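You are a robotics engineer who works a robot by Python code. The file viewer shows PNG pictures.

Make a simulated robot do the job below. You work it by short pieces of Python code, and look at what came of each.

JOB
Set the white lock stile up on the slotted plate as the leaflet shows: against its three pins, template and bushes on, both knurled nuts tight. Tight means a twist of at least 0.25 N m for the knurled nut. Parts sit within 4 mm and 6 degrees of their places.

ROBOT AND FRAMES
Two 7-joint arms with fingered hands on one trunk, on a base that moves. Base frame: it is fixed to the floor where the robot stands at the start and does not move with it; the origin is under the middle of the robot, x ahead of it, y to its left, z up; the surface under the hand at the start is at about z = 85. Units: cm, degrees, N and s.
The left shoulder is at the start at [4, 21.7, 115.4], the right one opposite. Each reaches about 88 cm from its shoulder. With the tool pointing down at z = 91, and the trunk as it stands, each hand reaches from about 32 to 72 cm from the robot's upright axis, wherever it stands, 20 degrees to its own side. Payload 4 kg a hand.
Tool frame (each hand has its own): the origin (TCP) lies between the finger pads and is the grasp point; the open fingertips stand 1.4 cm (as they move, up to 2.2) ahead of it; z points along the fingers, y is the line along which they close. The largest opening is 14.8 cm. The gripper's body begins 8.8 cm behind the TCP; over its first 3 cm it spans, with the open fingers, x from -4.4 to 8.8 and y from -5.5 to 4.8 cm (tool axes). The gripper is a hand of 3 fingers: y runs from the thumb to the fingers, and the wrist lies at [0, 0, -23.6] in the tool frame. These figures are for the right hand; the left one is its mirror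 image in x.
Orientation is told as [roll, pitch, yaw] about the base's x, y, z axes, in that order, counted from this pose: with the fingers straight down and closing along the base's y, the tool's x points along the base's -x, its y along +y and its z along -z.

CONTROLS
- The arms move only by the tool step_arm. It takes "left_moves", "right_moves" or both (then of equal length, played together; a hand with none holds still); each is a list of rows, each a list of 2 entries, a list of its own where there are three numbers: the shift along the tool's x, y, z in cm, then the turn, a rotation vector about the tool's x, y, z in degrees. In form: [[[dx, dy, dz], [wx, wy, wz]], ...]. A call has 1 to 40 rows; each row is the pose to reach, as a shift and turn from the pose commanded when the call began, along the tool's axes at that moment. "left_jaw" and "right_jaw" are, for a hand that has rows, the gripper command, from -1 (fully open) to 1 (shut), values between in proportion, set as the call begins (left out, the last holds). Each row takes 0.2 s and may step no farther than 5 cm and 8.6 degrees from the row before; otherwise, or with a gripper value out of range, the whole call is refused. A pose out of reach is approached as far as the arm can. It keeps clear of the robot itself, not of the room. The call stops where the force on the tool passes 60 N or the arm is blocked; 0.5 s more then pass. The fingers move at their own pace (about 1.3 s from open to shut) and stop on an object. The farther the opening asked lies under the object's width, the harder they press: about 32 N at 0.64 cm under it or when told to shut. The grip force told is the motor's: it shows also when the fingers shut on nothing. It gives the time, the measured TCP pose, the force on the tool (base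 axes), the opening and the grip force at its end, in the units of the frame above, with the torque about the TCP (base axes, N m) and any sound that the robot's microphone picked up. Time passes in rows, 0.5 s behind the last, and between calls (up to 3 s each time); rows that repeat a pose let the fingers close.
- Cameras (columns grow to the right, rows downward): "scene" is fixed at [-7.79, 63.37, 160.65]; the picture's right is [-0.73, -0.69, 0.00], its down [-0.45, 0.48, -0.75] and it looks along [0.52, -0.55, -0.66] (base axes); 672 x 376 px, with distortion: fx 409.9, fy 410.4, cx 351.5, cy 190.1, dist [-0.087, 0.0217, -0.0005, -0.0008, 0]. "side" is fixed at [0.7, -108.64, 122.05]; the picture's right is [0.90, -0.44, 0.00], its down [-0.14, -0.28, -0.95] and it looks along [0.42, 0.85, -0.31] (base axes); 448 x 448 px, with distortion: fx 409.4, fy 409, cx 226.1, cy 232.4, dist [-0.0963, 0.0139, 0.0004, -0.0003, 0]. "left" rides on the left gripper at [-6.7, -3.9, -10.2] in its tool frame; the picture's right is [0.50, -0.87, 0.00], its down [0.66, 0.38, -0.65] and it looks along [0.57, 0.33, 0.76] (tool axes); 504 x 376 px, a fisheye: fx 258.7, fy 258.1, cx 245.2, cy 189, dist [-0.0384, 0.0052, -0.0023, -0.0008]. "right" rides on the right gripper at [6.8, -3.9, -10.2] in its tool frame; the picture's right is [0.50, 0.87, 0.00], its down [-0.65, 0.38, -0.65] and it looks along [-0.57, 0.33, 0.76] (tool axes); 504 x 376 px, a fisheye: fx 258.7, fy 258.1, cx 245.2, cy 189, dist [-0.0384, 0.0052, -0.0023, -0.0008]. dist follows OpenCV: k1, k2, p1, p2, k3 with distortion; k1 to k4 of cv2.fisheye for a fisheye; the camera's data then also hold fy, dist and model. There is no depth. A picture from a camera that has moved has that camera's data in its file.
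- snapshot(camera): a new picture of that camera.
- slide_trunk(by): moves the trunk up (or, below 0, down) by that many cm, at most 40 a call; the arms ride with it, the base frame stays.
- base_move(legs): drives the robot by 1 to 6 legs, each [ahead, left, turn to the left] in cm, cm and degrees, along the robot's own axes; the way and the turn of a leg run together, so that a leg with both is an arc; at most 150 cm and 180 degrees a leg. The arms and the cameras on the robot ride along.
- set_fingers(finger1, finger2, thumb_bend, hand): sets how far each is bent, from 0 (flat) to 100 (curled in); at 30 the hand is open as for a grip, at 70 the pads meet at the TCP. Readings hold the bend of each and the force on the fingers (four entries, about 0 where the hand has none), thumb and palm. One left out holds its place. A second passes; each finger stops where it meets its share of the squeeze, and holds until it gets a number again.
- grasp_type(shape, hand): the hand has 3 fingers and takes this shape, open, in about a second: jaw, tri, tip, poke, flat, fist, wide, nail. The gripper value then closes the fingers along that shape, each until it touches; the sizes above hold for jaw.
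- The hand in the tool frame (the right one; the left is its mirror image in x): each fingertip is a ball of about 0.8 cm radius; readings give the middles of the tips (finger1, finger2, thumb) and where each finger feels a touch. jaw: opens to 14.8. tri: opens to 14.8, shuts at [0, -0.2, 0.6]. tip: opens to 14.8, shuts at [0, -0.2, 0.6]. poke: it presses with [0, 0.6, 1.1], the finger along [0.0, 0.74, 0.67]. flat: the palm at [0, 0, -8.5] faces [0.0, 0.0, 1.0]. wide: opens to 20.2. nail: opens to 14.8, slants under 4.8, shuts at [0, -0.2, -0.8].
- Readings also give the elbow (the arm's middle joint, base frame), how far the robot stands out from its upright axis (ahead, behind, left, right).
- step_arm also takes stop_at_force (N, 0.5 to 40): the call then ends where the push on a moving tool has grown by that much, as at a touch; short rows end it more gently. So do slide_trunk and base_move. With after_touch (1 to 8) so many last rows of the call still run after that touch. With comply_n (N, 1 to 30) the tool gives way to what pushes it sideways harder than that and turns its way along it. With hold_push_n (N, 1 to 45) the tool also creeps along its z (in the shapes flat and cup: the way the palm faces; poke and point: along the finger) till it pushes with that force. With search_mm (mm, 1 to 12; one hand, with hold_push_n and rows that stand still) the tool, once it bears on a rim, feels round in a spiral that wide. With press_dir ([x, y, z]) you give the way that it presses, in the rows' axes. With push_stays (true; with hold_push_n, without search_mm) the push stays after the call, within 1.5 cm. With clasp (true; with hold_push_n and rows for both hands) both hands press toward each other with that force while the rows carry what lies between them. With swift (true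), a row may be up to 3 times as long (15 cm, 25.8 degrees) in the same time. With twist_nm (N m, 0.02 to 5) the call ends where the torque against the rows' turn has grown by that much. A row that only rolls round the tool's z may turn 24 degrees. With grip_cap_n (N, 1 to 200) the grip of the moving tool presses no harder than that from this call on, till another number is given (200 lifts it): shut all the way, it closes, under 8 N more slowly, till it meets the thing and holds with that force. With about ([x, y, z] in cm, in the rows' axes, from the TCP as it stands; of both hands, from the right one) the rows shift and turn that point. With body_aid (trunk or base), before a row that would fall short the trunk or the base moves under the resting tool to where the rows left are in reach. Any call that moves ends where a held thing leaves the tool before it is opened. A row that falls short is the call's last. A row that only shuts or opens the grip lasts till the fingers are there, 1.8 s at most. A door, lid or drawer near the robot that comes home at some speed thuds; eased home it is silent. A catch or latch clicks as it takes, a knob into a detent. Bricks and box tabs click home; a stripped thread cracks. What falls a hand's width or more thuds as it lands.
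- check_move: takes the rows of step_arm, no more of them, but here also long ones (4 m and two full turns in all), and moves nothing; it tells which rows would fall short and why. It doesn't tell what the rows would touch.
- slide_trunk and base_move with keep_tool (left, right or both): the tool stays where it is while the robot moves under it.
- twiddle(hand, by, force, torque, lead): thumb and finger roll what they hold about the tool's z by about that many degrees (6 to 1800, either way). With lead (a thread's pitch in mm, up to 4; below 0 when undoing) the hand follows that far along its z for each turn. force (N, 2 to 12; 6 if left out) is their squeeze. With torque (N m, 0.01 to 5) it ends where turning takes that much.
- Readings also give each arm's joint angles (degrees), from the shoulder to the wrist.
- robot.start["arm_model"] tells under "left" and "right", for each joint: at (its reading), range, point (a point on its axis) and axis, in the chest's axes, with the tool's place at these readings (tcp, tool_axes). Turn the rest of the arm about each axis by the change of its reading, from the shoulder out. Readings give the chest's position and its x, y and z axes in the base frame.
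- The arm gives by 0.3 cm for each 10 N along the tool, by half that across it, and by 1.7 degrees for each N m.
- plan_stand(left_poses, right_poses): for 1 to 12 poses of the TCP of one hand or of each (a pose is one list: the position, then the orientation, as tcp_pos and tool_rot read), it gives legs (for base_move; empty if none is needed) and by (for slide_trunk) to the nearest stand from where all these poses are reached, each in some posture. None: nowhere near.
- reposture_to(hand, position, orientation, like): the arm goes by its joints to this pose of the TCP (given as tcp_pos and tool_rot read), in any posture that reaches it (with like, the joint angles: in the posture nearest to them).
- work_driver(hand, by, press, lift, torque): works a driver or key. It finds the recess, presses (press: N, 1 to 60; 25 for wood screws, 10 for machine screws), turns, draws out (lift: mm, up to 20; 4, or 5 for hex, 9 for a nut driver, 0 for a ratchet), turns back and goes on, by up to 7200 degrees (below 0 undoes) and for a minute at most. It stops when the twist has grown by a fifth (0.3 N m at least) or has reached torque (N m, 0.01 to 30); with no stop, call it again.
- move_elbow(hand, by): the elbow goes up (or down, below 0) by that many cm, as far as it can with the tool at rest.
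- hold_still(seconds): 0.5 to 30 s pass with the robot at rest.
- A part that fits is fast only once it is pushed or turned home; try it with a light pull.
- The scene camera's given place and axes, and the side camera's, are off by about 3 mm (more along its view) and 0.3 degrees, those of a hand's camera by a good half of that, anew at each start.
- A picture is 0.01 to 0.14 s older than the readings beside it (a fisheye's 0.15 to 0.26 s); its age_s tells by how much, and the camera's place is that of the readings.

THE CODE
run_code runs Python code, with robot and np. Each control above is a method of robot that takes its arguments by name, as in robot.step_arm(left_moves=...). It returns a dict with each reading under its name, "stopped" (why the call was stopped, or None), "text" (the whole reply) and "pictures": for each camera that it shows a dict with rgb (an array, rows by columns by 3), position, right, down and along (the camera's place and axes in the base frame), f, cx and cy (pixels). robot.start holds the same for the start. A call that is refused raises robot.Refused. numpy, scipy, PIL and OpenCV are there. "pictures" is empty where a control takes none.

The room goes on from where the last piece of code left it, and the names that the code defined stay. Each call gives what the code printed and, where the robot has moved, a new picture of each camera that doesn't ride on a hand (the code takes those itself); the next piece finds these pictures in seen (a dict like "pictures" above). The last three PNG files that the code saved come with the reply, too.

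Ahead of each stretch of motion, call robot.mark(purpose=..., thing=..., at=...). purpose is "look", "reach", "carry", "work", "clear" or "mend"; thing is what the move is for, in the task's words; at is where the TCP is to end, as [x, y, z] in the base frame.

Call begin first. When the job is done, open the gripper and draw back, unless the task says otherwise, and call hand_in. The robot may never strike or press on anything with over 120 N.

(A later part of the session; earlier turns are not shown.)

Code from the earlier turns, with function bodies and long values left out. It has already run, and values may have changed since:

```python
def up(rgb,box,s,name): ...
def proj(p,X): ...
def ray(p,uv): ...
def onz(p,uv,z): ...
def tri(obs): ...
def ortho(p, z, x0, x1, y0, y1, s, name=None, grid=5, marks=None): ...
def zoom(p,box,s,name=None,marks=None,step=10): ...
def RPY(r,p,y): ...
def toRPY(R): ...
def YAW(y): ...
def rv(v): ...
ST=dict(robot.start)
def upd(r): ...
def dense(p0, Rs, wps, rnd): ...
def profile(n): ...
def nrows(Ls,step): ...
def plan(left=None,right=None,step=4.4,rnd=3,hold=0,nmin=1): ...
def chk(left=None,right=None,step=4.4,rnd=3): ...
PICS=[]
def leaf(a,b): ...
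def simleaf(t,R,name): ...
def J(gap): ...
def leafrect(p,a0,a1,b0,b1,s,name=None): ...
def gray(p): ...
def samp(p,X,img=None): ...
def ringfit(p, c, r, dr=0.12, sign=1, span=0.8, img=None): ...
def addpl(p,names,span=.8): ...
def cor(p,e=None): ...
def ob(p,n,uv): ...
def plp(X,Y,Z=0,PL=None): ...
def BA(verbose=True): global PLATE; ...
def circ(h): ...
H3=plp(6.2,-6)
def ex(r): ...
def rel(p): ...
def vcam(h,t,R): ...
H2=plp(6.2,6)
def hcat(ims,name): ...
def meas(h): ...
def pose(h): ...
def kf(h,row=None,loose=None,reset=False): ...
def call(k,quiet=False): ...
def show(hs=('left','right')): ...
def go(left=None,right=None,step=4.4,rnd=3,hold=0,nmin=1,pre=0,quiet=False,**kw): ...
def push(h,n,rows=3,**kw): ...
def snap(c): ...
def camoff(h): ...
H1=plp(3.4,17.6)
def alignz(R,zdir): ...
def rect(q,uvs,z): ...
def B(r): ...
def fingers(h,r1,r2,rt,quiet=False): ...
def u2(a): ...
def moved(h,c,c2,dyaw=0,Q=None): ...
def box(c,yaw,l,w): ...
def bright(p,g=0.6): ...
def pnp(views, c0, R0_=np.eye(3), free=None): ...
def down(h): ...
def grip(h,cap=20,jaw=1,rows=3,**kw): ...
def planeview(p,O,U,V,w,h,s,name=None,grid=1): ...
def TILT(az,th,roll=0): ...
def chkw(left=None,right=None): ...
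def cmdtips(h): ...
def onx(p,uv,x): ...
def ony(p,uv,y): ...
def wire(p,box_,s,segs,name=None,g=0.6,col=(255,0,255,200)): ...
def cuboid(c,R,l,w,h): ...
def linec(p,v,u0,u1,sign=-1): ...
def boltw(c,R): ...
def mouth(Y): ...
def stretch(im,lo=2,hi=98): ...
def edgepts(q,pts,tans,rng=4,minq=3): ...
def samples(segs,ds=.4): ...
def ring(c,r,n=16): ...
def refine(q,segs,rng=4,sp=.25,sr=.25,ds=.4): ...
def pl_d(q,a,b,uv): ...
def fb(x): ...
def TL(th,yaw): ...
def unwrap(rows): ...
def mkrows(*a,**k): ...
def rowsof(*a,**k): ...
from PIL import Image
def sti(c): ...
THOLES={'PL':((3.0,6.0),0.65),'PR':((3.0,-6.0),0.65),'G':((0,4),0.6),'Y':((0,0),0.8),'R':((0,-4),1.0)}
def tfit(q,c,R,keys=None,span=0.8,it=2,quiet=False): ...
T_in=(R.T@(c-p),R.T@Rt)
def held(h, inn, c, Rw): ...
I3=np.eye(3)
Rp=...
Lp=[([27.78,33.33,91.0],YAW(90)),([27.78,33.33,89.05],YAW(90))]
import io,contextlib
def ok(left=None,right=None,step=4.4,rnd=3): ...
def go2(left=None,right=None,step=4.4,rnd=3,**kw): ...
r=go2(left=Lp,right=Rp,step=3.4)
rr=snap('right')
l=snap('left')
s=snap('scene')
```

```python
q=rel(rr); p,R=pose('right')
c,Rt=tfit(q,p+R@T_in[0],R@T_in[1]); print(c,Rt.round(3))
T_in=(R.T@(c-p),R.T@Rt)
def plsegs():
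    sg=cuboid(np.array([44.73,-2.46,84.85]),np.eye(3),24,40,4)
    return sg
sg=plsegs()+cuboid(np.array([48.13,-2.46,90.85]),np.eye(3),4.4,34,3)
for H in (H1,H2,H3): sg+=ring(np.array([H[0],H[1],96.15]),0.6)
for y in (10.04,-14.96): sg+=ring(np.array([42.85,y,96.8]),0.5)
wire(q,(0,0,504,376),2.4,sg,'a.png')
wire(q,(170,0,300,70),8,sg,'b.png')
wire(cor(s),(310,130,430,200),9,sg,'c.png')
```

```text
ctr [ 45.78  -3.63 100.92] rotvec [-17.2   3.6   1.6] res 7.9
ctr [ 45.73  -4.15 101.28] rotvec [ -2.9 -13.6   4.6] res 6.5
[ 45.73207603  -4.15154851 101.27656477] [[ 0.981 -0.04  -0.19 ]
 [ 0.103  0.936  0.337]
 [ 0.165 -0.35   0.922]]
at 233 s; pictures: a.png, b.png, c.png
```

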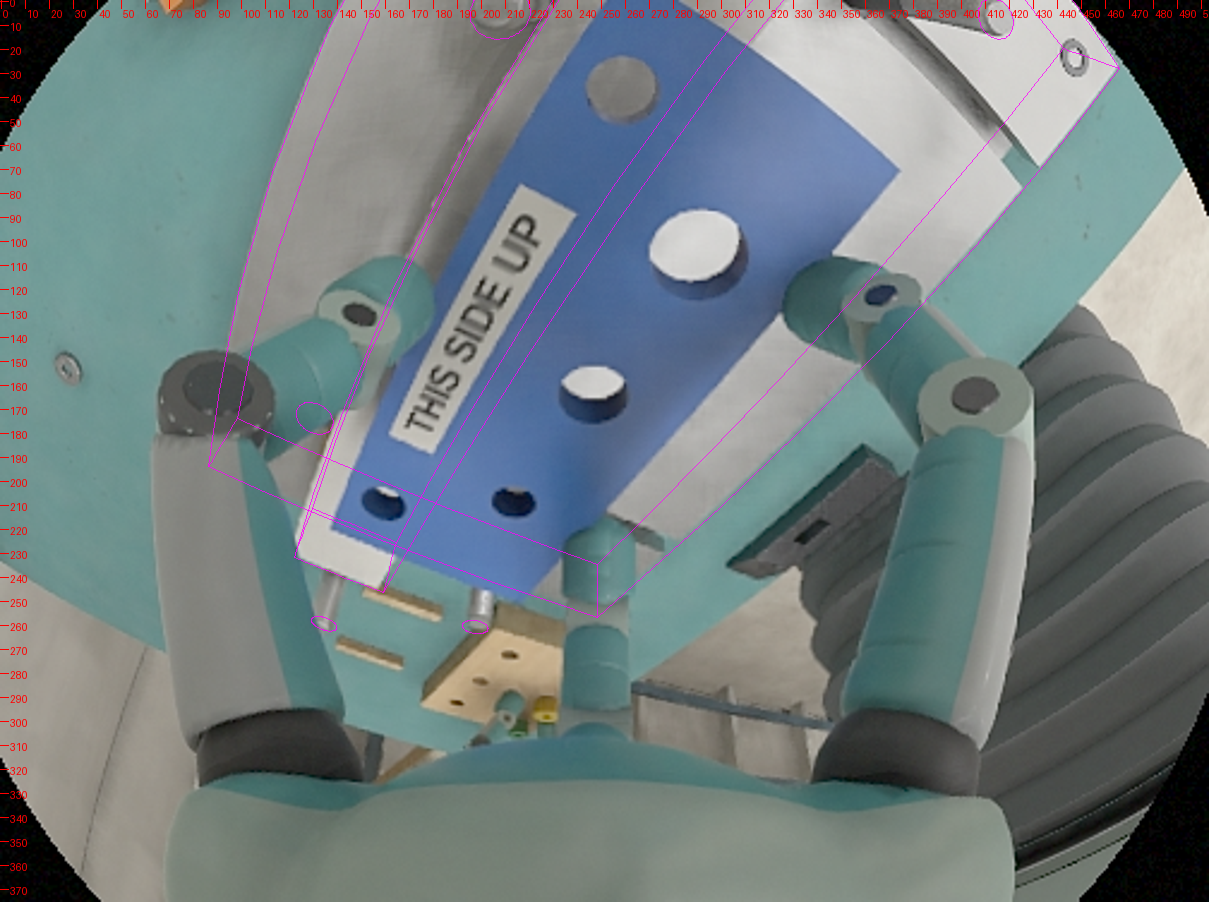

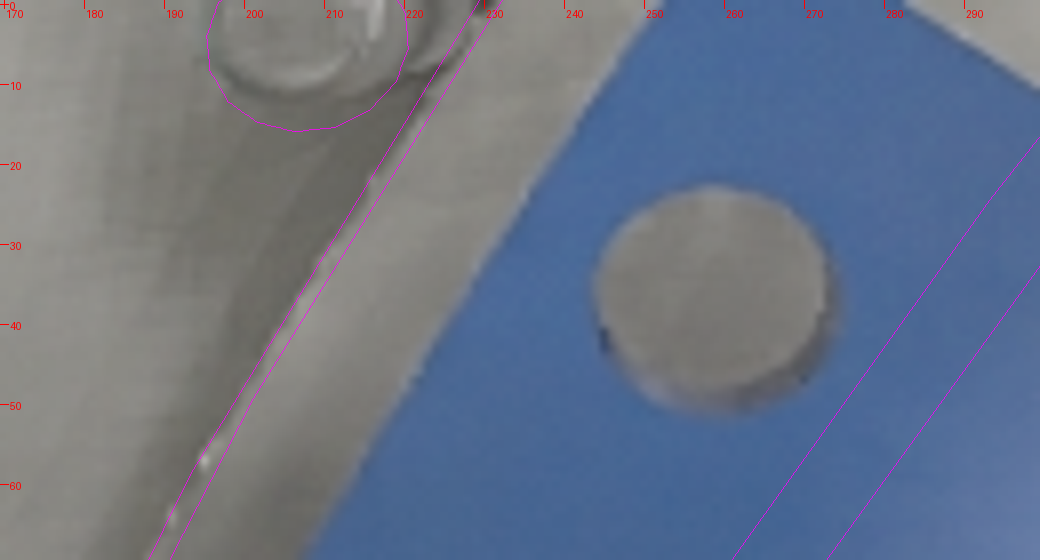

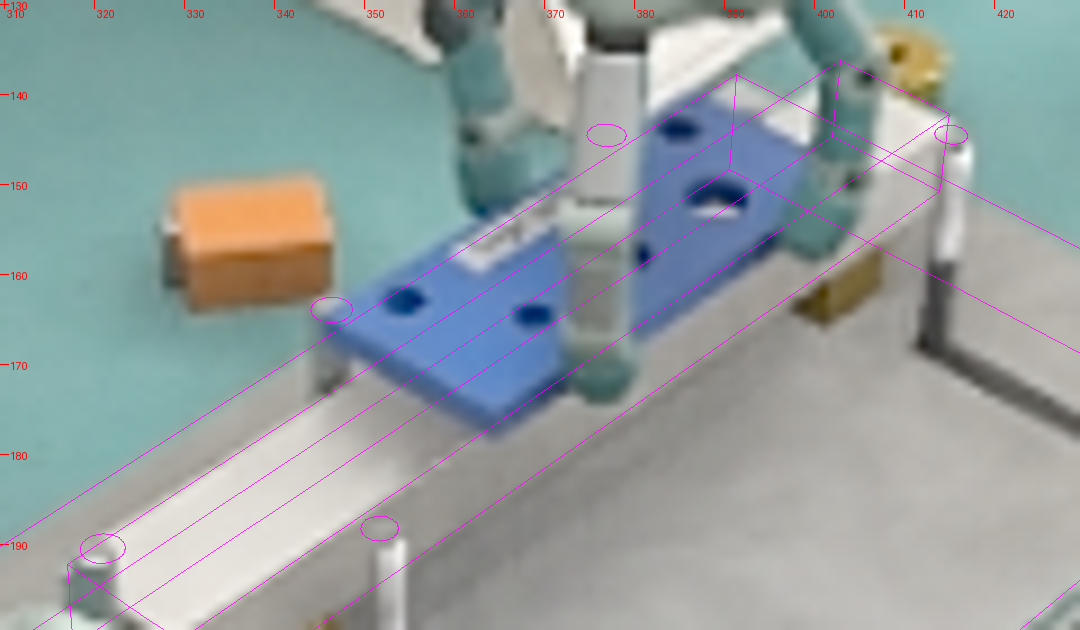

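```python
def blue(q): 
    a=q['rgb'].astype(float); return a[...,2]-a[...,0]
def tfit(q,c,R,keys=None,span=0.5,it=2):
    keys=keys or list(THOLES)
    for i in range(it):
        obs=[]
        for k_ in keys:
            (X,Y),r0=THOLES[k_]; w=c+R@np.array([X,Y,0])
            f=ringfit(q,w,r0,sign=1,span=span if i==0 else 0.25,img=blue(q)); obs.append(((X,Y,0),f[1]))
        c,R=pnp([(q,obs)],c,R)
    print([o[1].round(1) for o in obs])
    return c,R
c,Rt=tfit(q,p+R@np.array([0.09,0.105,0.57]),np.eye(3)); print(c,Rt.round(3))
T_in=(R.T@(c-p),R.T@Rt); print(T_in[0])
P_=lambda X,Y,Z=0: plp(X,Y,Z)
segs=[(P_(12,-9),P_(12,5)),(P_(-12,-16.5),P_(-12,-13.3)),(P_(-12,-11.7),P_(-12,-7)),(P_(-12,2),P_(-12,11.5)),(P_(-11.8,-11.9),P_(-7,-11.9))]
try:
    q2=refine(q,segs); print(type(q2))
except Exception as e: print('err',e)
print('H3 top',onz(q,(205.7,0.8),96.15))
for k_ in ('PL','PR'):
    (X,Y),_=THOLES[k_]; print(k_,c+Rt@np.array([X,Y,-1.0]))
zoom(bright(q,1.0) if False else q,(110,215,220,275),9,'a.png')
```

```text
ctr [45.15 -2.39 98.02] rotvec [0.6 1.  0.2] res 0.2
ctr [45.14 -2.39 98.02] rotvec [ 0.  0. -0.] res 0.2
[array([159.6, 209.6]), array([259.3,  36.9]), array([213.6, 209.1]), array([246.9, 164.3]), array([291.2, 106.1])]
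[45.14457925 -2.38507929 98.01920144] [[ 1.    -0.003  0.017]
 [ 0.003  1.    -0.012]
 [-0.017  0.012  1.   ]]
[0.04846599 0.12430494 0.69913923]
refine n 75 med 0.0 dpos [-0.03  0.07  0.11] drot [-0.13  0.02 -0.09]
<class 'dict'>
H3 top [51.12322011 -8.59204015 96.15      ]
PL [48.11063032  3.63487361 97.0380245 ]
PR [48.14287065 -8.36425227 96.89682046]
at 233 s; pictures: a.png
```

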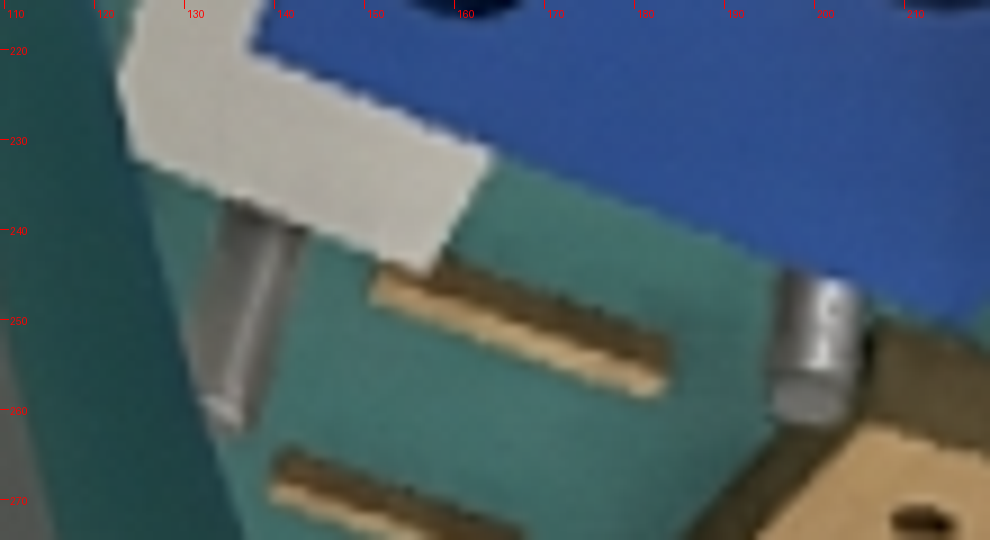

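```python
tgt=np.array([51.11-3.0,-2.56,97.5])
r=go2(right=[held('right',T_in,[47.2,-2.52,97.85],I3),held('right',T_in,tgt,I3)],step=1.0,rnd=0.6,hold=1)
rr=snap('right'); q=rel(rr); p,R=pose('right')
c,Rt=tfit(q,p+R@T_in[0],R@T_in[1]); print(c,Rt.round(3))
q2=refine(q,segs)
sg=[]
for H in (H2,H3): sg+=ring(np.array([H[0]+0.17,H[1]-0.08,96.15]),0.48)
wire(q2,(225,5,295,70),12,sg,'b.png')
wire(q2,(115,170,195,240),11,sg,'a.png')
```

```text
right_touch [[4.51, 2.39, 0.76], [-4.25, 2.3, 0.72], [0.03, -4.07, 0.88]]
right est [48.19 -2.49 98.24] [-0.4 -0.7 90.8] pos [48.13, -2.46, 98.3] F [0.1, -0.2, -2.3] T [-0.04, 0.04, 0.0] gap 7.26 grip 11.9
   tips [[4.46, 3.0, 0.69], [-4.23, 2.77, 0.77], [0.01, -4.49, 0.73]] ff [5.8, 6.3, 0.0, 0.1, 12.1, 0.1] q [95.5, 17.4, -96.7, 97.6, -117.0, 100.4, 48.2] elb [39.47, -29.96, 124.73]
ctr [48.08 -2.55 97.58] rotvec [-0.3 -0.2  0.1] res 0.1
ctr [48.08 -2.55 97.58] rotvec [0. 0. 0.] res 0.1
[array([159.6, 209.6]), array([259.2,  36.7]), array([213.6, 209. ]), array([246.9, 164.5]), array([291.2, 106.2])]
[48.07807602 -2.54835403 97.57600992] [[ 1.     0.002 -0.003]
 [-0.002  1.     0.007]
 [ 0.003 -0.007  1.   ]]
refine n 64 med 0.01 dpos [-0.16 -0.03  0.12] drot [-0.08  0.01  0.05]
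at 234 s; pictures: scene, side, b.png, a.png
```

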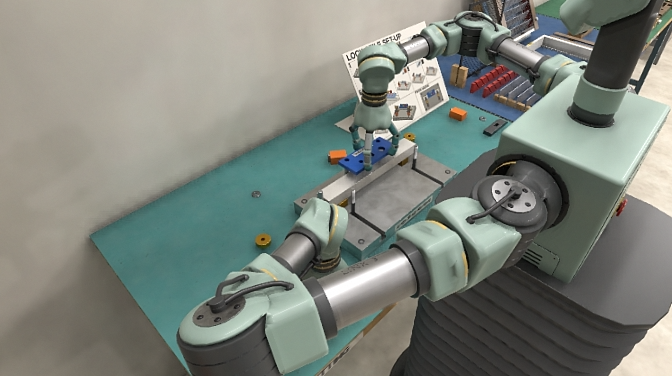

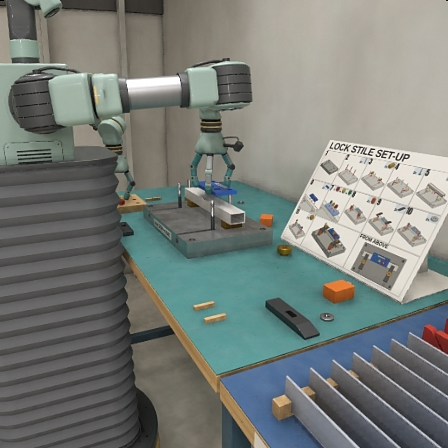

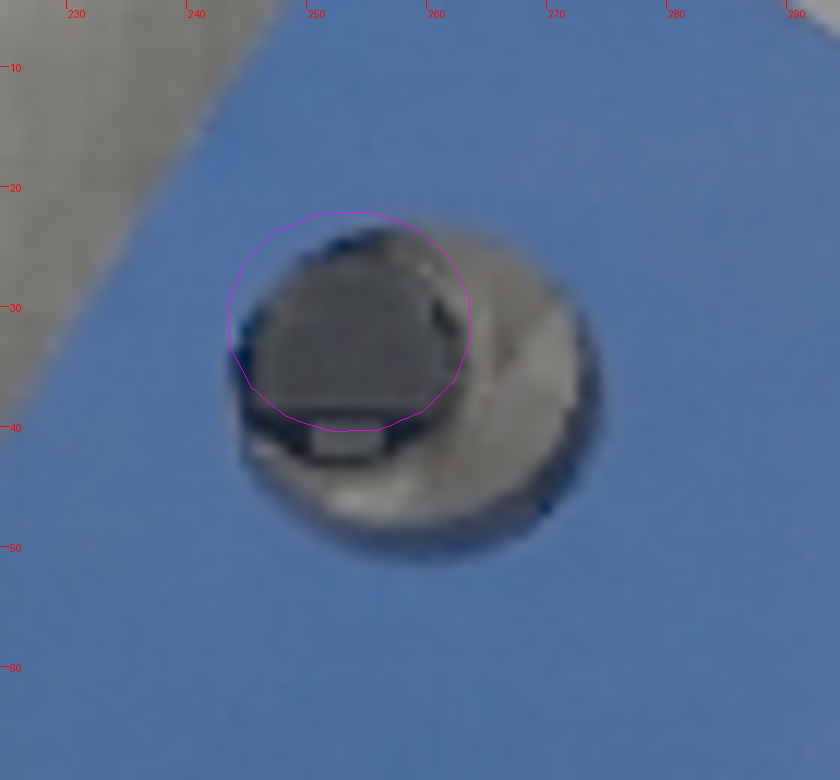

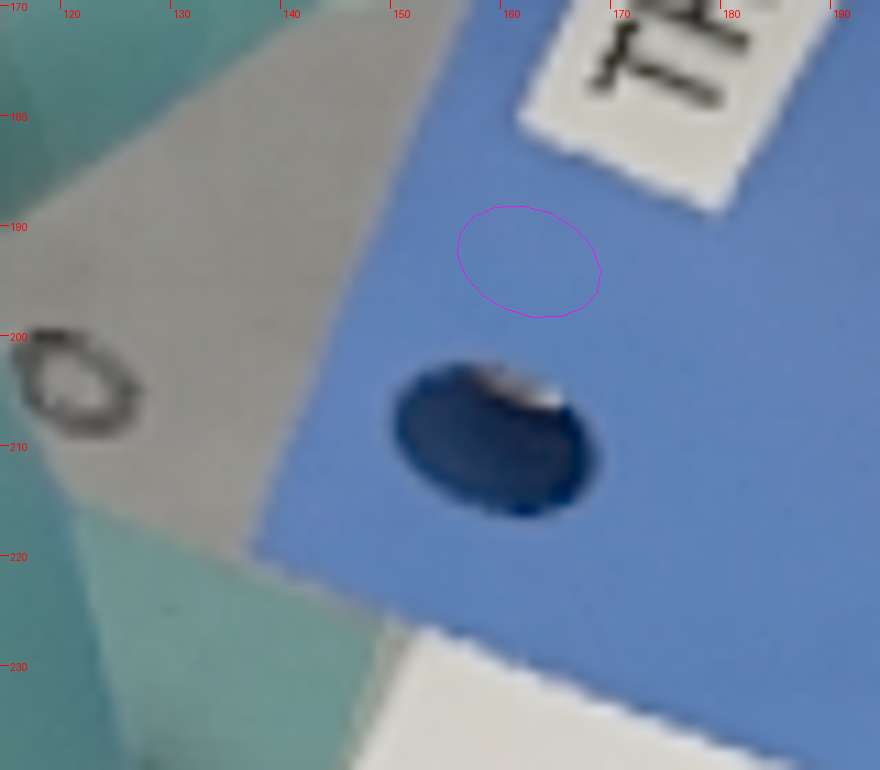

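```python
pt=onz(q,(253.3,33.9),96.1); hb=c+Rt@np.array([3.0,-6,-1.0]); print(pt,hb,pt-hb)
dd=(pt-hb); dd[2]=0
p,R=pose('right')
r=go(right=[(p+dd+[0,0,-0.2],R),(p+dd+[0,0,-2.9],R)],step=0.25,rnd=0.05,stop_at_force=3.5)
rr=snap('right'); q=rel(rr); p,R=pose('right')
c,Rt=tfit(q,p+R@T_in[0],R@T_in[1],keys=['G','Y','R','PL','PR']); print(c,Rt.round(3))
Image.fromarray(rr['rgb']).resize((1008,752),Image.LANCZOS).save('r.png')
```

```text
[51.22929688 -8.39601255 96.1       ] [51.07196118 -8.5598647  96.62817498] [ 0.15733569  0.16385214 -0.52817498]
STOPPED stopped in row 5 (right hand): the force on the tool changed by as much as was asked; the commanded pose now l
   right_touch [None, [-4.51, 2.61, 1.62], [-0.01, -3.37, 0.77]]
right est [48.27 -2.46 97.9 ] [-0.5 -0.7 90.8] pos [48.45, -2.44, 97.81] F [3.5, -0.2, -3.3] T [-0.07, 0.02, 0.23] gap 5.79 grip 8.6
   tips [[4.19, 2.08, 0.69], [-4.19, 2.91, 0.76], [-0.04, -3.93, 0.71]] ff [0.0, 7.1, 0.0, 0.0, 10.0, 0.0] q [95.0, 17.0, -97.0, 96.8, -117.4, 99.9, 47.7] elb [39.85, -29.58, 124.48]
ctr [47.69 -2.45 96.76] rotvec [  1.4 -11.3  -2.2] res 1.4
ctr [47.65 -2.39 96.59] rotvec [ 2.1  0.6 -0.3] res 0.8
[array([218.3, 208. ]), array([253.8, 162.4]), array([298.4, 108.4]), array([163. , 214.6]), array([274.8,  44.6])]
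[47.6494727  -2.39369558 96.58574713] [[ 0.981  0.044 -0.189]
 [-0.055  0.997 -0.052]
 [ 0.186  0.061  0.981]]
at 236 s; pictures: scene, side, r.png
```

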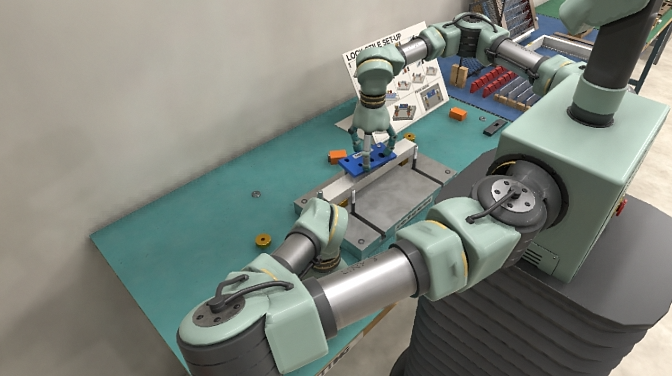

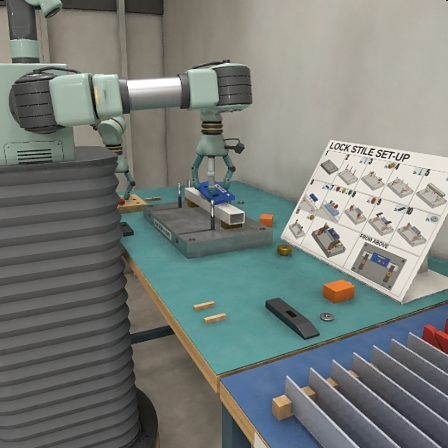

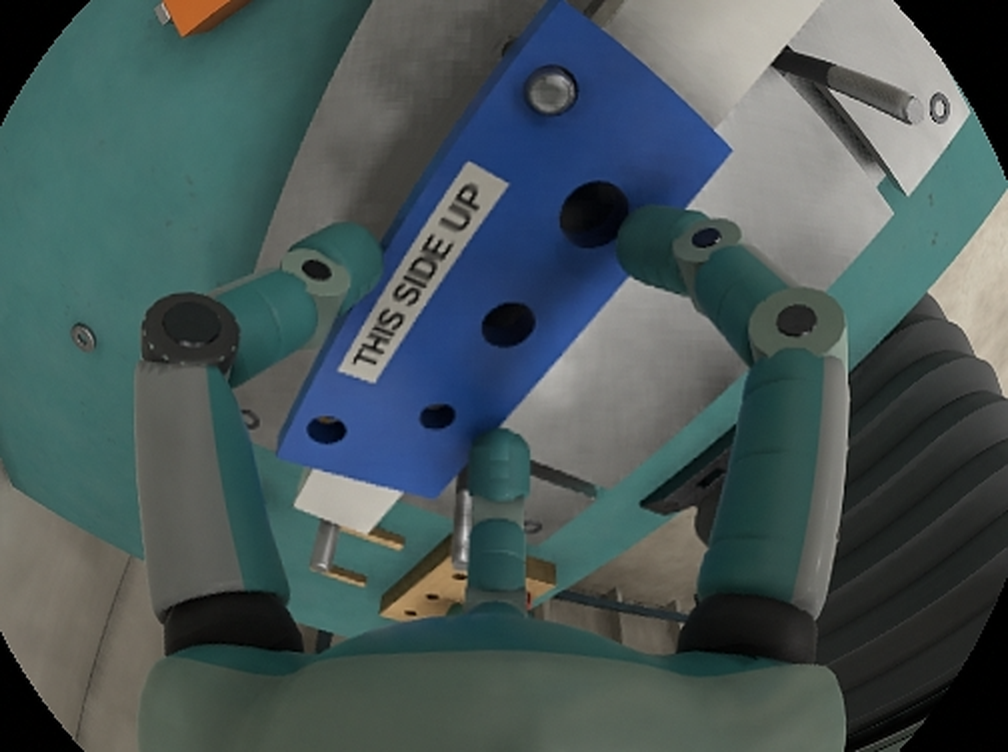

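```python
s=snap('scene'); d=snap('side'); rr=snap('right'); kf('right',reset=True); q=rel(rr)
segs2=[(P_(12,-9),P_(12,3)),(P_(-12,-16.5),P_(-12,-13.3)),(P_(-12,-11.7),P_(-12,-7)),(P_(-12,2),P_(-12,11.5)),(P_(-11.8,-11.9),P_(-7,-11.9)),(P_(-11.5,13.1),P_(-7,13.1))]
q2=refine(q,segs2); q2=refine(q2,segs2)
c,Rt=tfit(q2,c,Rt,it=3); print(c,Rt.round(3))
def tsegs(c,Rt):
    sg=cuboid(c+Rt@np.array([1.0,0,-1.0]),Rt,6.4,16,1)
    for k_ in THOLES:
        (X,Y),r0=THOLES[k_]; pts=[c+Rt@np.array([X+r0*np.cos(a),Y+r0*np.sin(a),0]) for a in np.linspace(0,2*np.pi,13)]
        sg+=list(zip(pts[:-1],pts[1:]))
    return sg
sg=tsegs(c,Rt)
for H in (H2,H3): sg+=ring(np.array([H[0],H[1],96.15]),0.48)+ring(np.array([H[0],H[1],88.85]),0.65)
wire(q2,(120,0,400,270),3.6,sg,'a.png')
zoom(cor(s),(325,125,415,190),11,'b.png')
zoom(cor(d),(185,165,250,215),15,'c.png')
for k_ in ('PL','PR'):
    (X,Y),_=THOLES[k_]; print(k_,c+Rt@np.array([X,Y,-1.0]),c+Rt@np.array([X,Y,0]))
```

```text
refine n 69 med 0.01 dpos [ 0.26  0.01 -0.21] drot [-0.   -0.03 -0.12]
refine n 69 med 0.01 dpos [ 0.01  0.01 -0.01] drot [-0.    0.02 -0.  ]
ctr [47.91 -2.36 96.35] rotvec [0.4 0.  0. ] res 0.7
ctr [47.9  -2.35 96.29] rotvec [ 0.7  0.2 -0.1] res 0.4
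ctr [47.9  -2.34 96.28] rotvec [ 0.2  0.  -0. ] res 0.3
[array([163. , 214.6]), array([275.1,  44.3]), array([218.3, 207.9]), array([253.7, 162.4]), array([297.6, 107.7])]
[47.89996131 -2.3422372  96.27796212] [[ 0.982  0.046 -0.184]
 [-0.061  0.995 -0.073]
 [ 0.18   0.083  0.98 ]]
PL [51.30692265  3.52197381 96.33832416] [51.12246144  3.44852691 97.3184158 ]
PR [50.7524405  -8.42346379 95.33878924] [50.56797929 -8.49691069 96.31888088]
at 236 s; pictures: a.png, b.png, c.png
```

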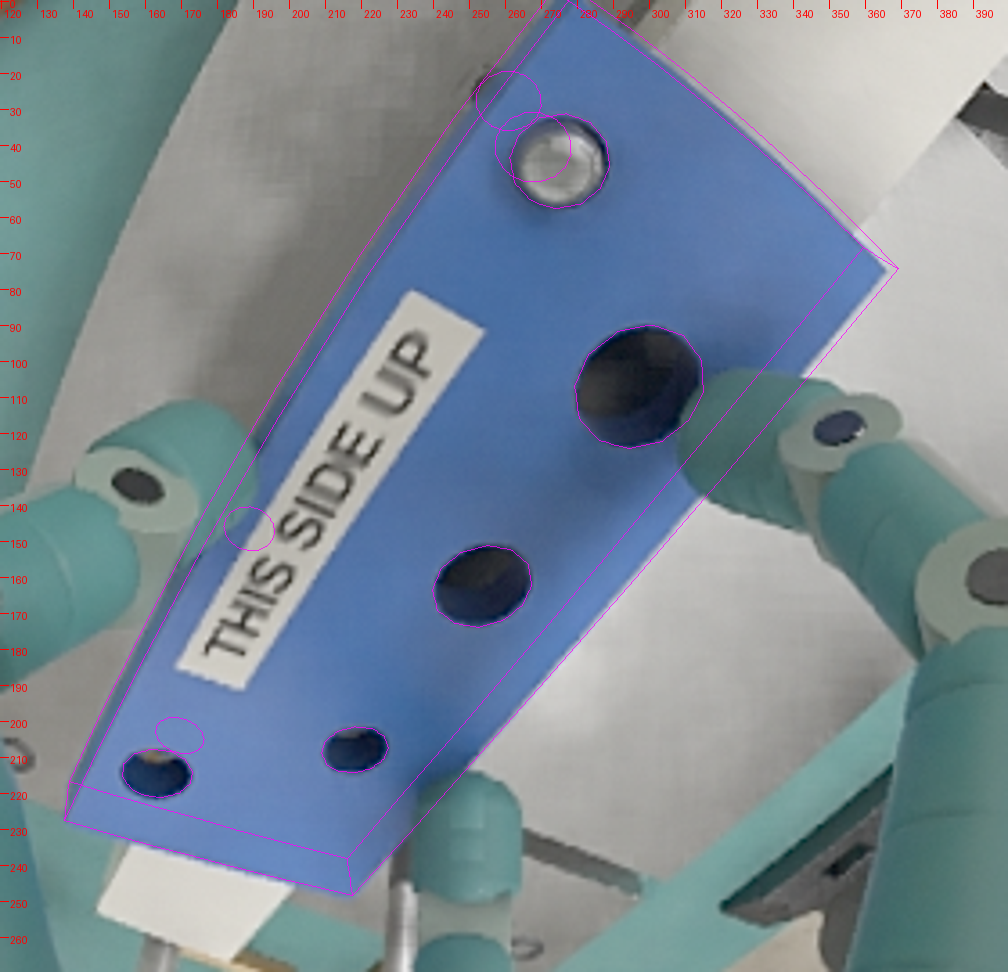

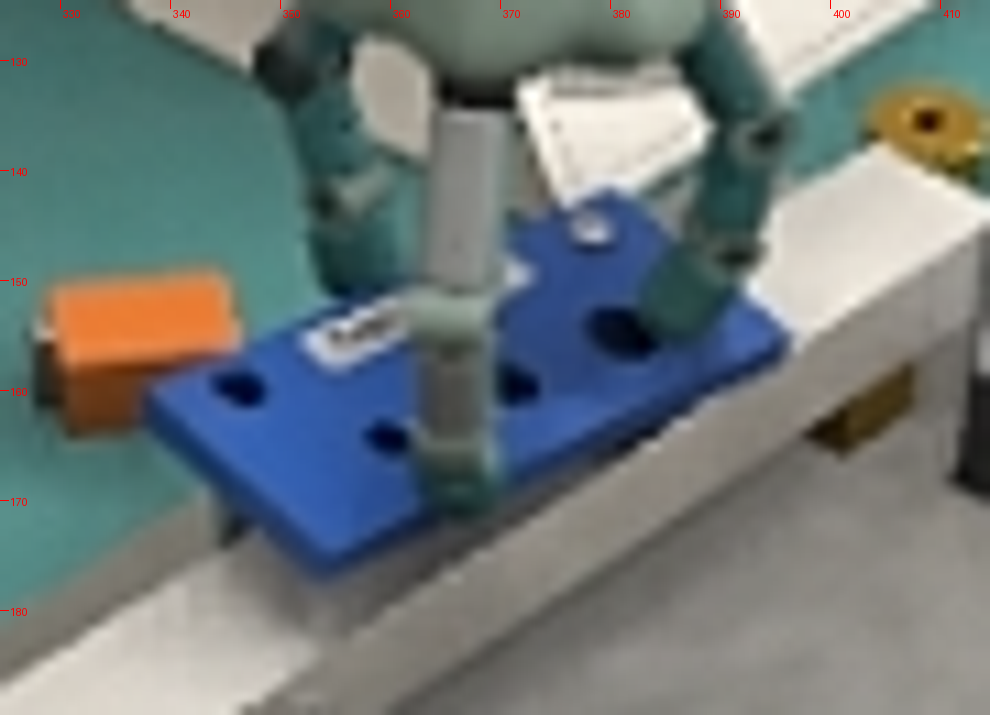

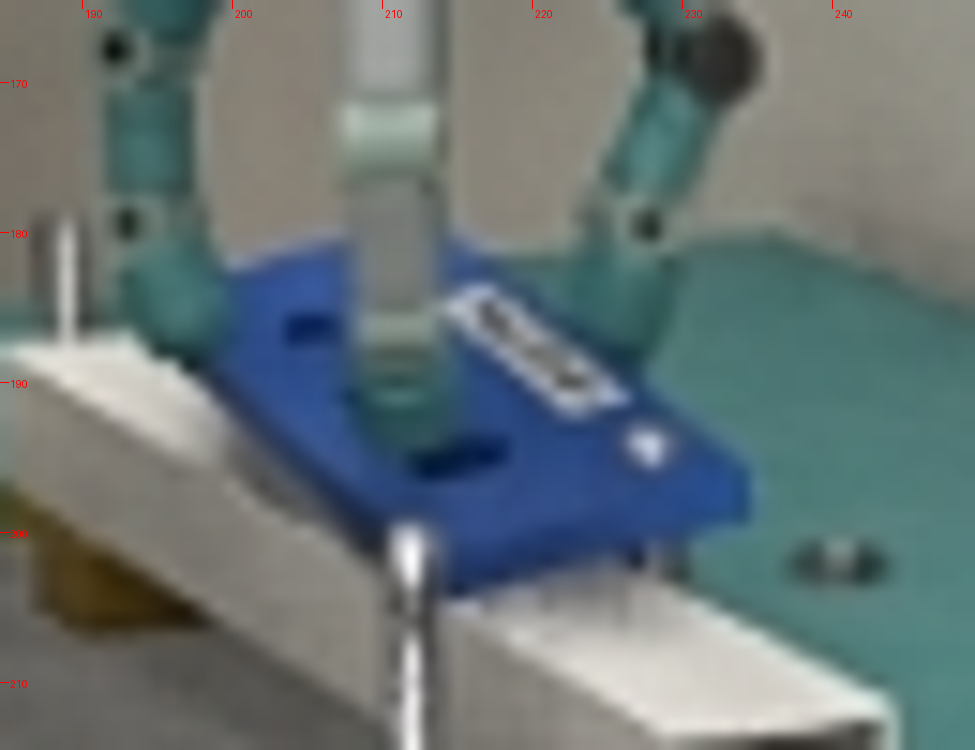

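```python
print(type(PICS),len(PICS))
if isinstance(PICS,list):
    for i,x in enumerate(PICS[-26:]):
        print(len(PICS)-26+i, [ (k,type(v).__name__) for k,v in x.items()] if i==0 and isinstance(x,dict) else '', x.get('cam') if isinstance(x,dict) else x[0], np.round(x['position'],1) if isinstance(x,dict) else np.round(x[-1]['position'],1))
else: print(list(PICS)[-26:])
```

```text
<class 'list'> 180
154 [('position', 'ndarray'), ('right', 'ndarray'), ('down', 'ndarray'), ('along', 'ndarray'), ('f', 'float'), ('cx', 'float'), ('cy', 'float'), ('fy', 'float'), ('dist', 'ndarray'), ('model', 'str'), ('age_s', 'float'), ('rgb', 'ndarray'), ('cam', 'str'), ('id', 'int')] scene [ -7.8  63.4 160.6]
155  side [   0.7 -108.6  122. ]
156  left [ 48.6   4.6 103.7]
157  scene [ -7.8  63.4 160.6]
158  side [   0.7 -108.6  122. ]
159  right [ 32.2 -41.5 102.1]
160  left [ 32.   40.3 104.3]
161  right [ 34.1 -41.2  97.5]
162  scene [ -7.8  63.4 160.6]
163  side [   0.7 -108.6  122. ]
164  right [ 34.  -41.3  96.7]
165  right [ 33.9 -41.5  98.6]
166  side [   0.7 -108.6  122. ]
167  right [ 37.1 -32.8 108. ]
168  left [ 32.2  40.5 102.8]
169  scene [ -7.8  63.4 160.6]
170  side [   0.7 -108.6  122. ]
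171  right [ 49.4  -9.3 108.8]
172  left [31.7 40.1 99.4]
173  scene [ -7.8  63.4 160.6]
174  side [   0.7 -108.6  122. ]
175  right [ 52.1  -9.3 108.4]
176  right [ 52.4  -9.2 108. ]
177  scene [ -7.8  63.4 160.6]
178  side [   0.7 -108.6  122. ]
179  right [ 52.4  -9.2 108. ]
at 236 s; pictures: none, as the robot has not moved
```

```python
q167=rel(PICS[167])
sgs=[(P_(12,-19),P_(12,-3)),(P_(11,-20),P_(1,-20)),(P_(-12,3),P_(-12,11))]
q167r=refine(q167,sgs); q167r=refine(q167r,sgs)
sg=cuboid(np.array([48.13,-2.46,90.85]),np.eye(3),4.4,34,3)
for H in (H1,H2,H3): sg+=ring(np.array([H[0],H[1],96.15]),0.48)+ring(np.array([H[0],H[1],88.85]),0.65)
wire(q167r,(0,170,70,290),8,sg,'a.png')
ims=[]
for i in (154,157,162,169):
    ims.append(wire(cor(PICS[i]),(335,135,390,180),9,sg))
hcat(ims[2:],'b.png')
ims=[]
for i in (155,163,170):
    ims.append(wire(cor(PICS[i]),(195,178,240,212),10,sg))
hcat(ims,'c.png')
```

```text
refine n 70 med 0.1 dpos [-0.05 -0.02 -0.06] drot [0.   0.03 0.03]
refine n 70 med 0.1 dpos [-0.01  0.    0.  ] drot [-0.   -0.01  0.01]
at 236 s; pictures: a.png, b.png, c.png
```

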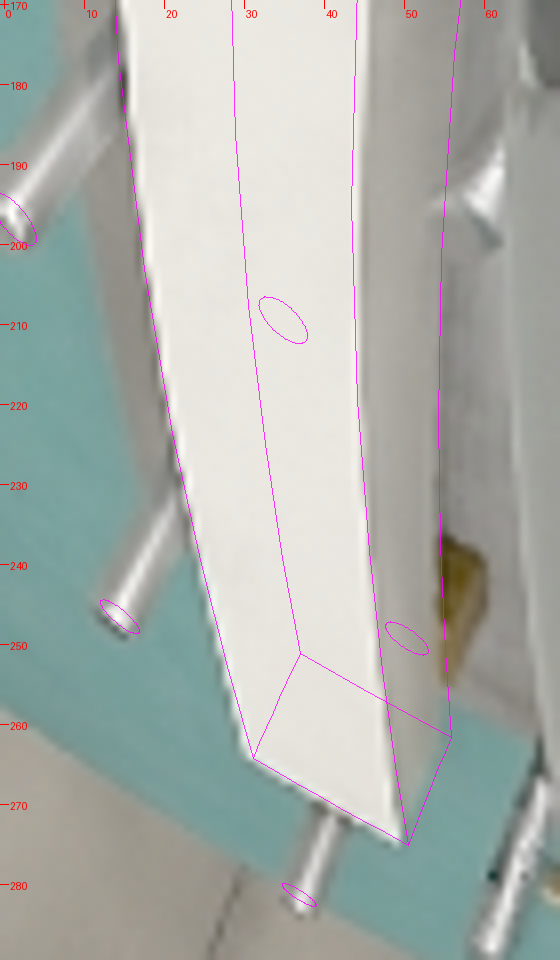

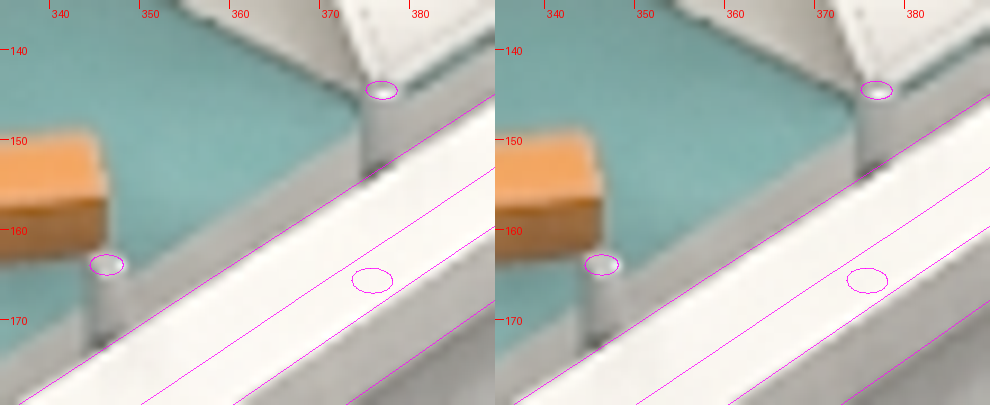

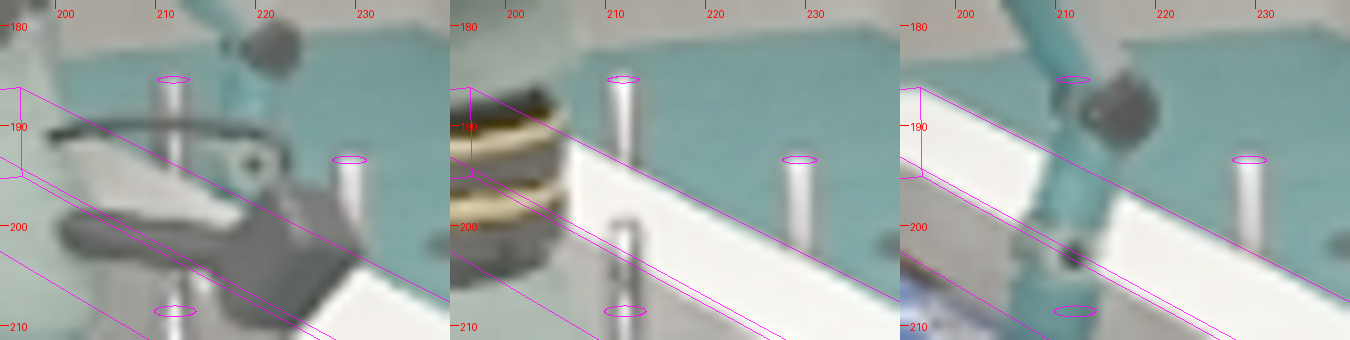

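```python
robot.mark(purpose='mend',thing='template',at=[48.3,-2.45,97.3])
p,R=pose('right')
piv=p+np.array([50.7-48.7,-8.45+2.43,0])
Q=rv([0,0,2.2])
p2=piv+Q@(p-piv)+[0.1,0,-0.12]
r=go(right=[(p2,Q@R),(p2+[0,0,-0.4],Q@R)],step=0.12,rnd=0.02,stop_at_force=4)
def tlook(c,Rt):
    rr=snap('right'); q=rel(rr)
    q2=refine(q,segs2); q2=refine(q2,segs2)
    c,Rt=tfit(q2,c,Rt,it=4); print(c,Rt.round(3))
    for k_ in ('PL','PR'):
        (X,Y),_=THOLES[k_]; print(k_,(c+Rt@np.array([X,Y,-1.0])).round(2),(c+Rt@np.array([X,Y,0])).round(2))
    sg=tsegs(c,Rt)+cuboid(np.array([48.13,-2.46,90.85]),np.eye(3),4.4,34,3)
    wire(q2,(60,0,480,300),2.6,sg,'a.png')
    return c,Rt
c,Rt=tlook(c+[-0.1,0,-0.4],Q@Rt)
zoom(cor(snap('scene')),(325,125,415,190),9,'b.png')
```

```text
right_touch [None, [-4.53, 2.56, 1.71], [-0.05, -3.38, 0.79]]
right est [48.33 -2.51 97.4 ] [-0.6 -0.6 93.2] pos [48.46, -2.51, 97.4] F [4.8, 0.0, -0.6] T [-0.15, -0.08, 0.26] gap 5.78 grip 9.7
   tips [[4.19, 2.08, 0.69], [-4.2, 2.89, 0.75], [-0.04, -3.93, 0.71]] ff [0.0, 7.4, 0.0, 0.0, 11.8, 0.0] q [94.8, 17.0, -97.5, 97.0, -117.4, 99.4, 45.9] elb [39.59, -29.74, 124.45]
refine n 70 med 0.01 dpos [0.07 0.03 0.06] drot [-0.03 -0.02 -0.02]
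refine n 70 med 0.0 dpos [ 0. -0.  0.] drot [-0. -0. -0.]
ctr [47.65 -2.41 96.07] rotvec [-1.   0.  -0.2] res 0.3
ctr [47.66 -2.43 96.11] rotvec [-0.4 -0.1  0.1] res 0.4
ctr [47.67 -2.43 96.13] rotvec [-0.2 -0.   0. ] res 0.5
ctr [47.67 -2.43 96.13] rotvec [ 0.  0. -0.] res 0.5
[array([164.3, 214.1]), array([278. ,  46.1]), array([219.5, 208. ]), array([255.3, 163.4]), array([300.3, 109.7])]
[47.66582283 -2.43409657 96.12897911] [[ 0.983  0.009 -0.184]
 [-0.019  0.998 -0.053]
 [ 0.183  0.055  0.982]]
PL [50.85  3.55 96.03] [50.67  3.5  97.01]
PR [50.74 -8.43 95.36] [50.56 -8.48 96.35]
at 239 s; pictures: scene, side, a.png, b.png
```

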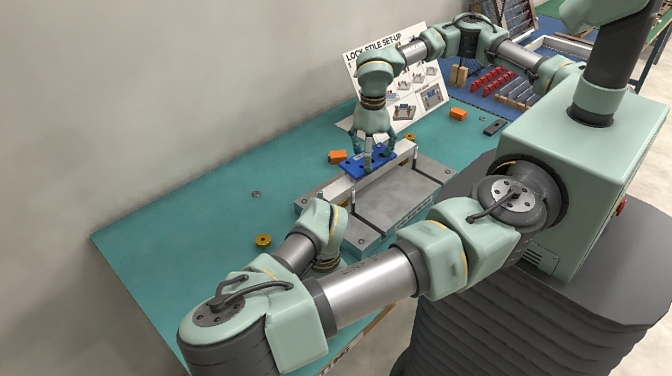

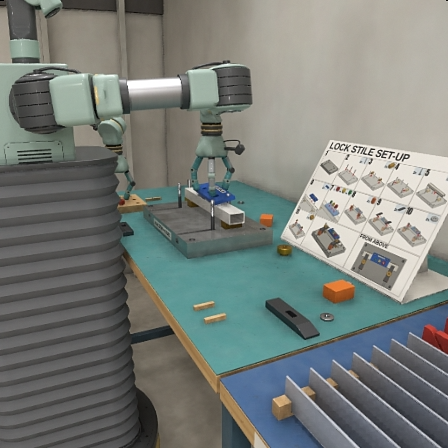

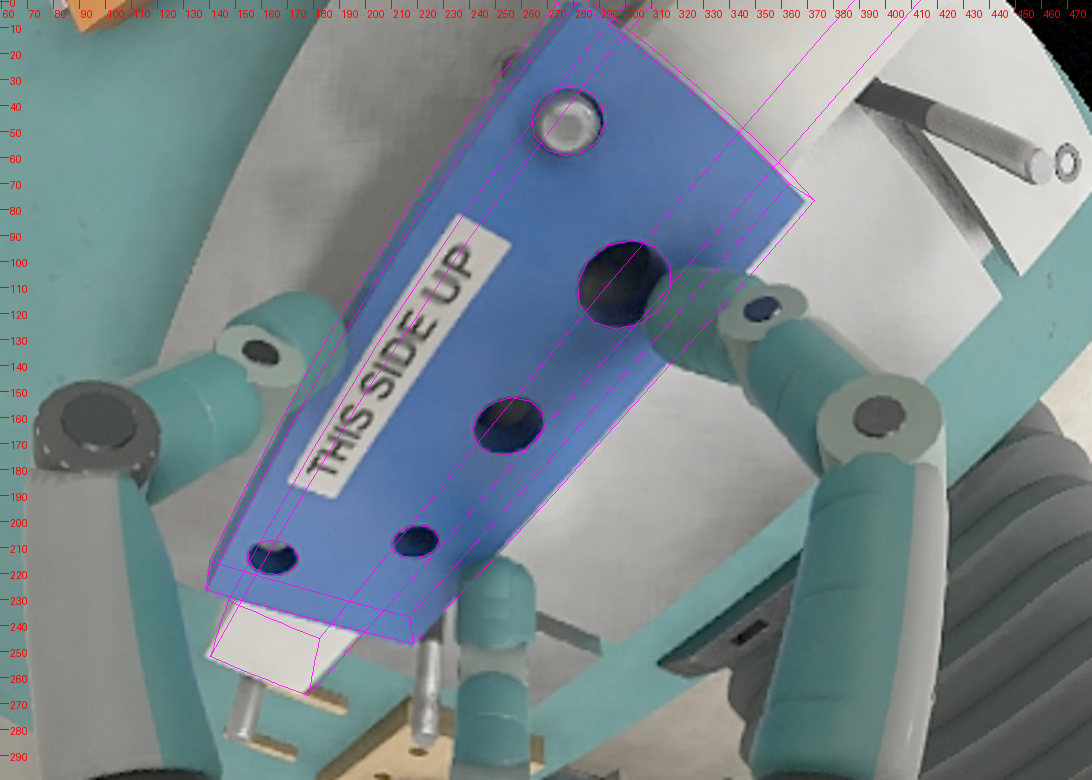

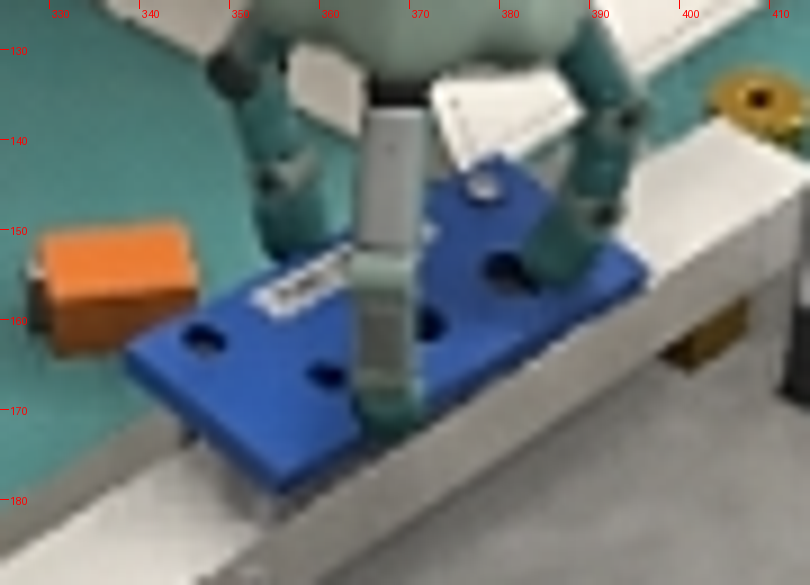

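```python
fingers('right',6.6,6.6,5.2)
kf('right',reset=True)
c,Rt=tlook(c+[0.1,0,-0.2],Rt)
zoom(cor(snap('scene')),(325,125,415,190),9,'b.png')
```

```text
left_mean force [0.04, 0.06, -0.19]
   right_mean force [0.68, -0.42, -0.14]
right est [48.33 -2.51 97.4 ] [-0.6 -0.6 93.2] pos [48.26, -2.44, 97.4] F [-0.3, 0.4, 1.0] T [0.01, 0.02, 0.02] gap 8.84 grip 0.1
   tips [[5.85, 3.19, 0.58], [-5.75, 3.4, 0.58], [0.03, -5.22, 0.58]] ff [0.1, 0.0, 0.0, 0.0, 0.0, 0.0] q [94.6, 17.1, -97.4, 97.1, -117.2, 99.4, 46.2] elb [39.64, -29.62, 124.09]
refine n 66 med 0.01 dpos [-0.1   0.02 -0.09] drot [-0.09  0.01 -0.07]
refine n 66 med 0.0 dpos [-0.   -0.01 -0.  ] drot [-0.01 -0.01 -0.01]
ctr [48.06 -2.51 95.44] rotvec [-6.7 -6.7  0.5] res 1.5
ctr [48.07 -2.53 95.46] rotvec [-0.2 -0.5  0.1] res 1.6
ctr [48.07 -2.53 95.47] rotvec [-0.1 -0.   0. ] res 1.6
ctr [48.07 -2.53 95.47] rotvec [ 0.  0. -0.] res 1.6
[array([159.6, 201.7]), array([266.7,  39.4]), array([214.8, 191.9]), array([248.1, 150.5]), array([290.4,  99.8])]
[48.07355012 -2.52986222 95.47250812] [[ 0.952 -0.001 -0.306]
 [ 0.021  0.998  0.063]
 [ 0.305 -0.066  0.95 ]]
PL [51.23  3.46 95.04] [50.92  3.52 95.99]
PR [51.24 -8.52 95.83] [50.94 -8.45 96.78]
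at 240 s; pictures: scene, side, a.png, b.png
```

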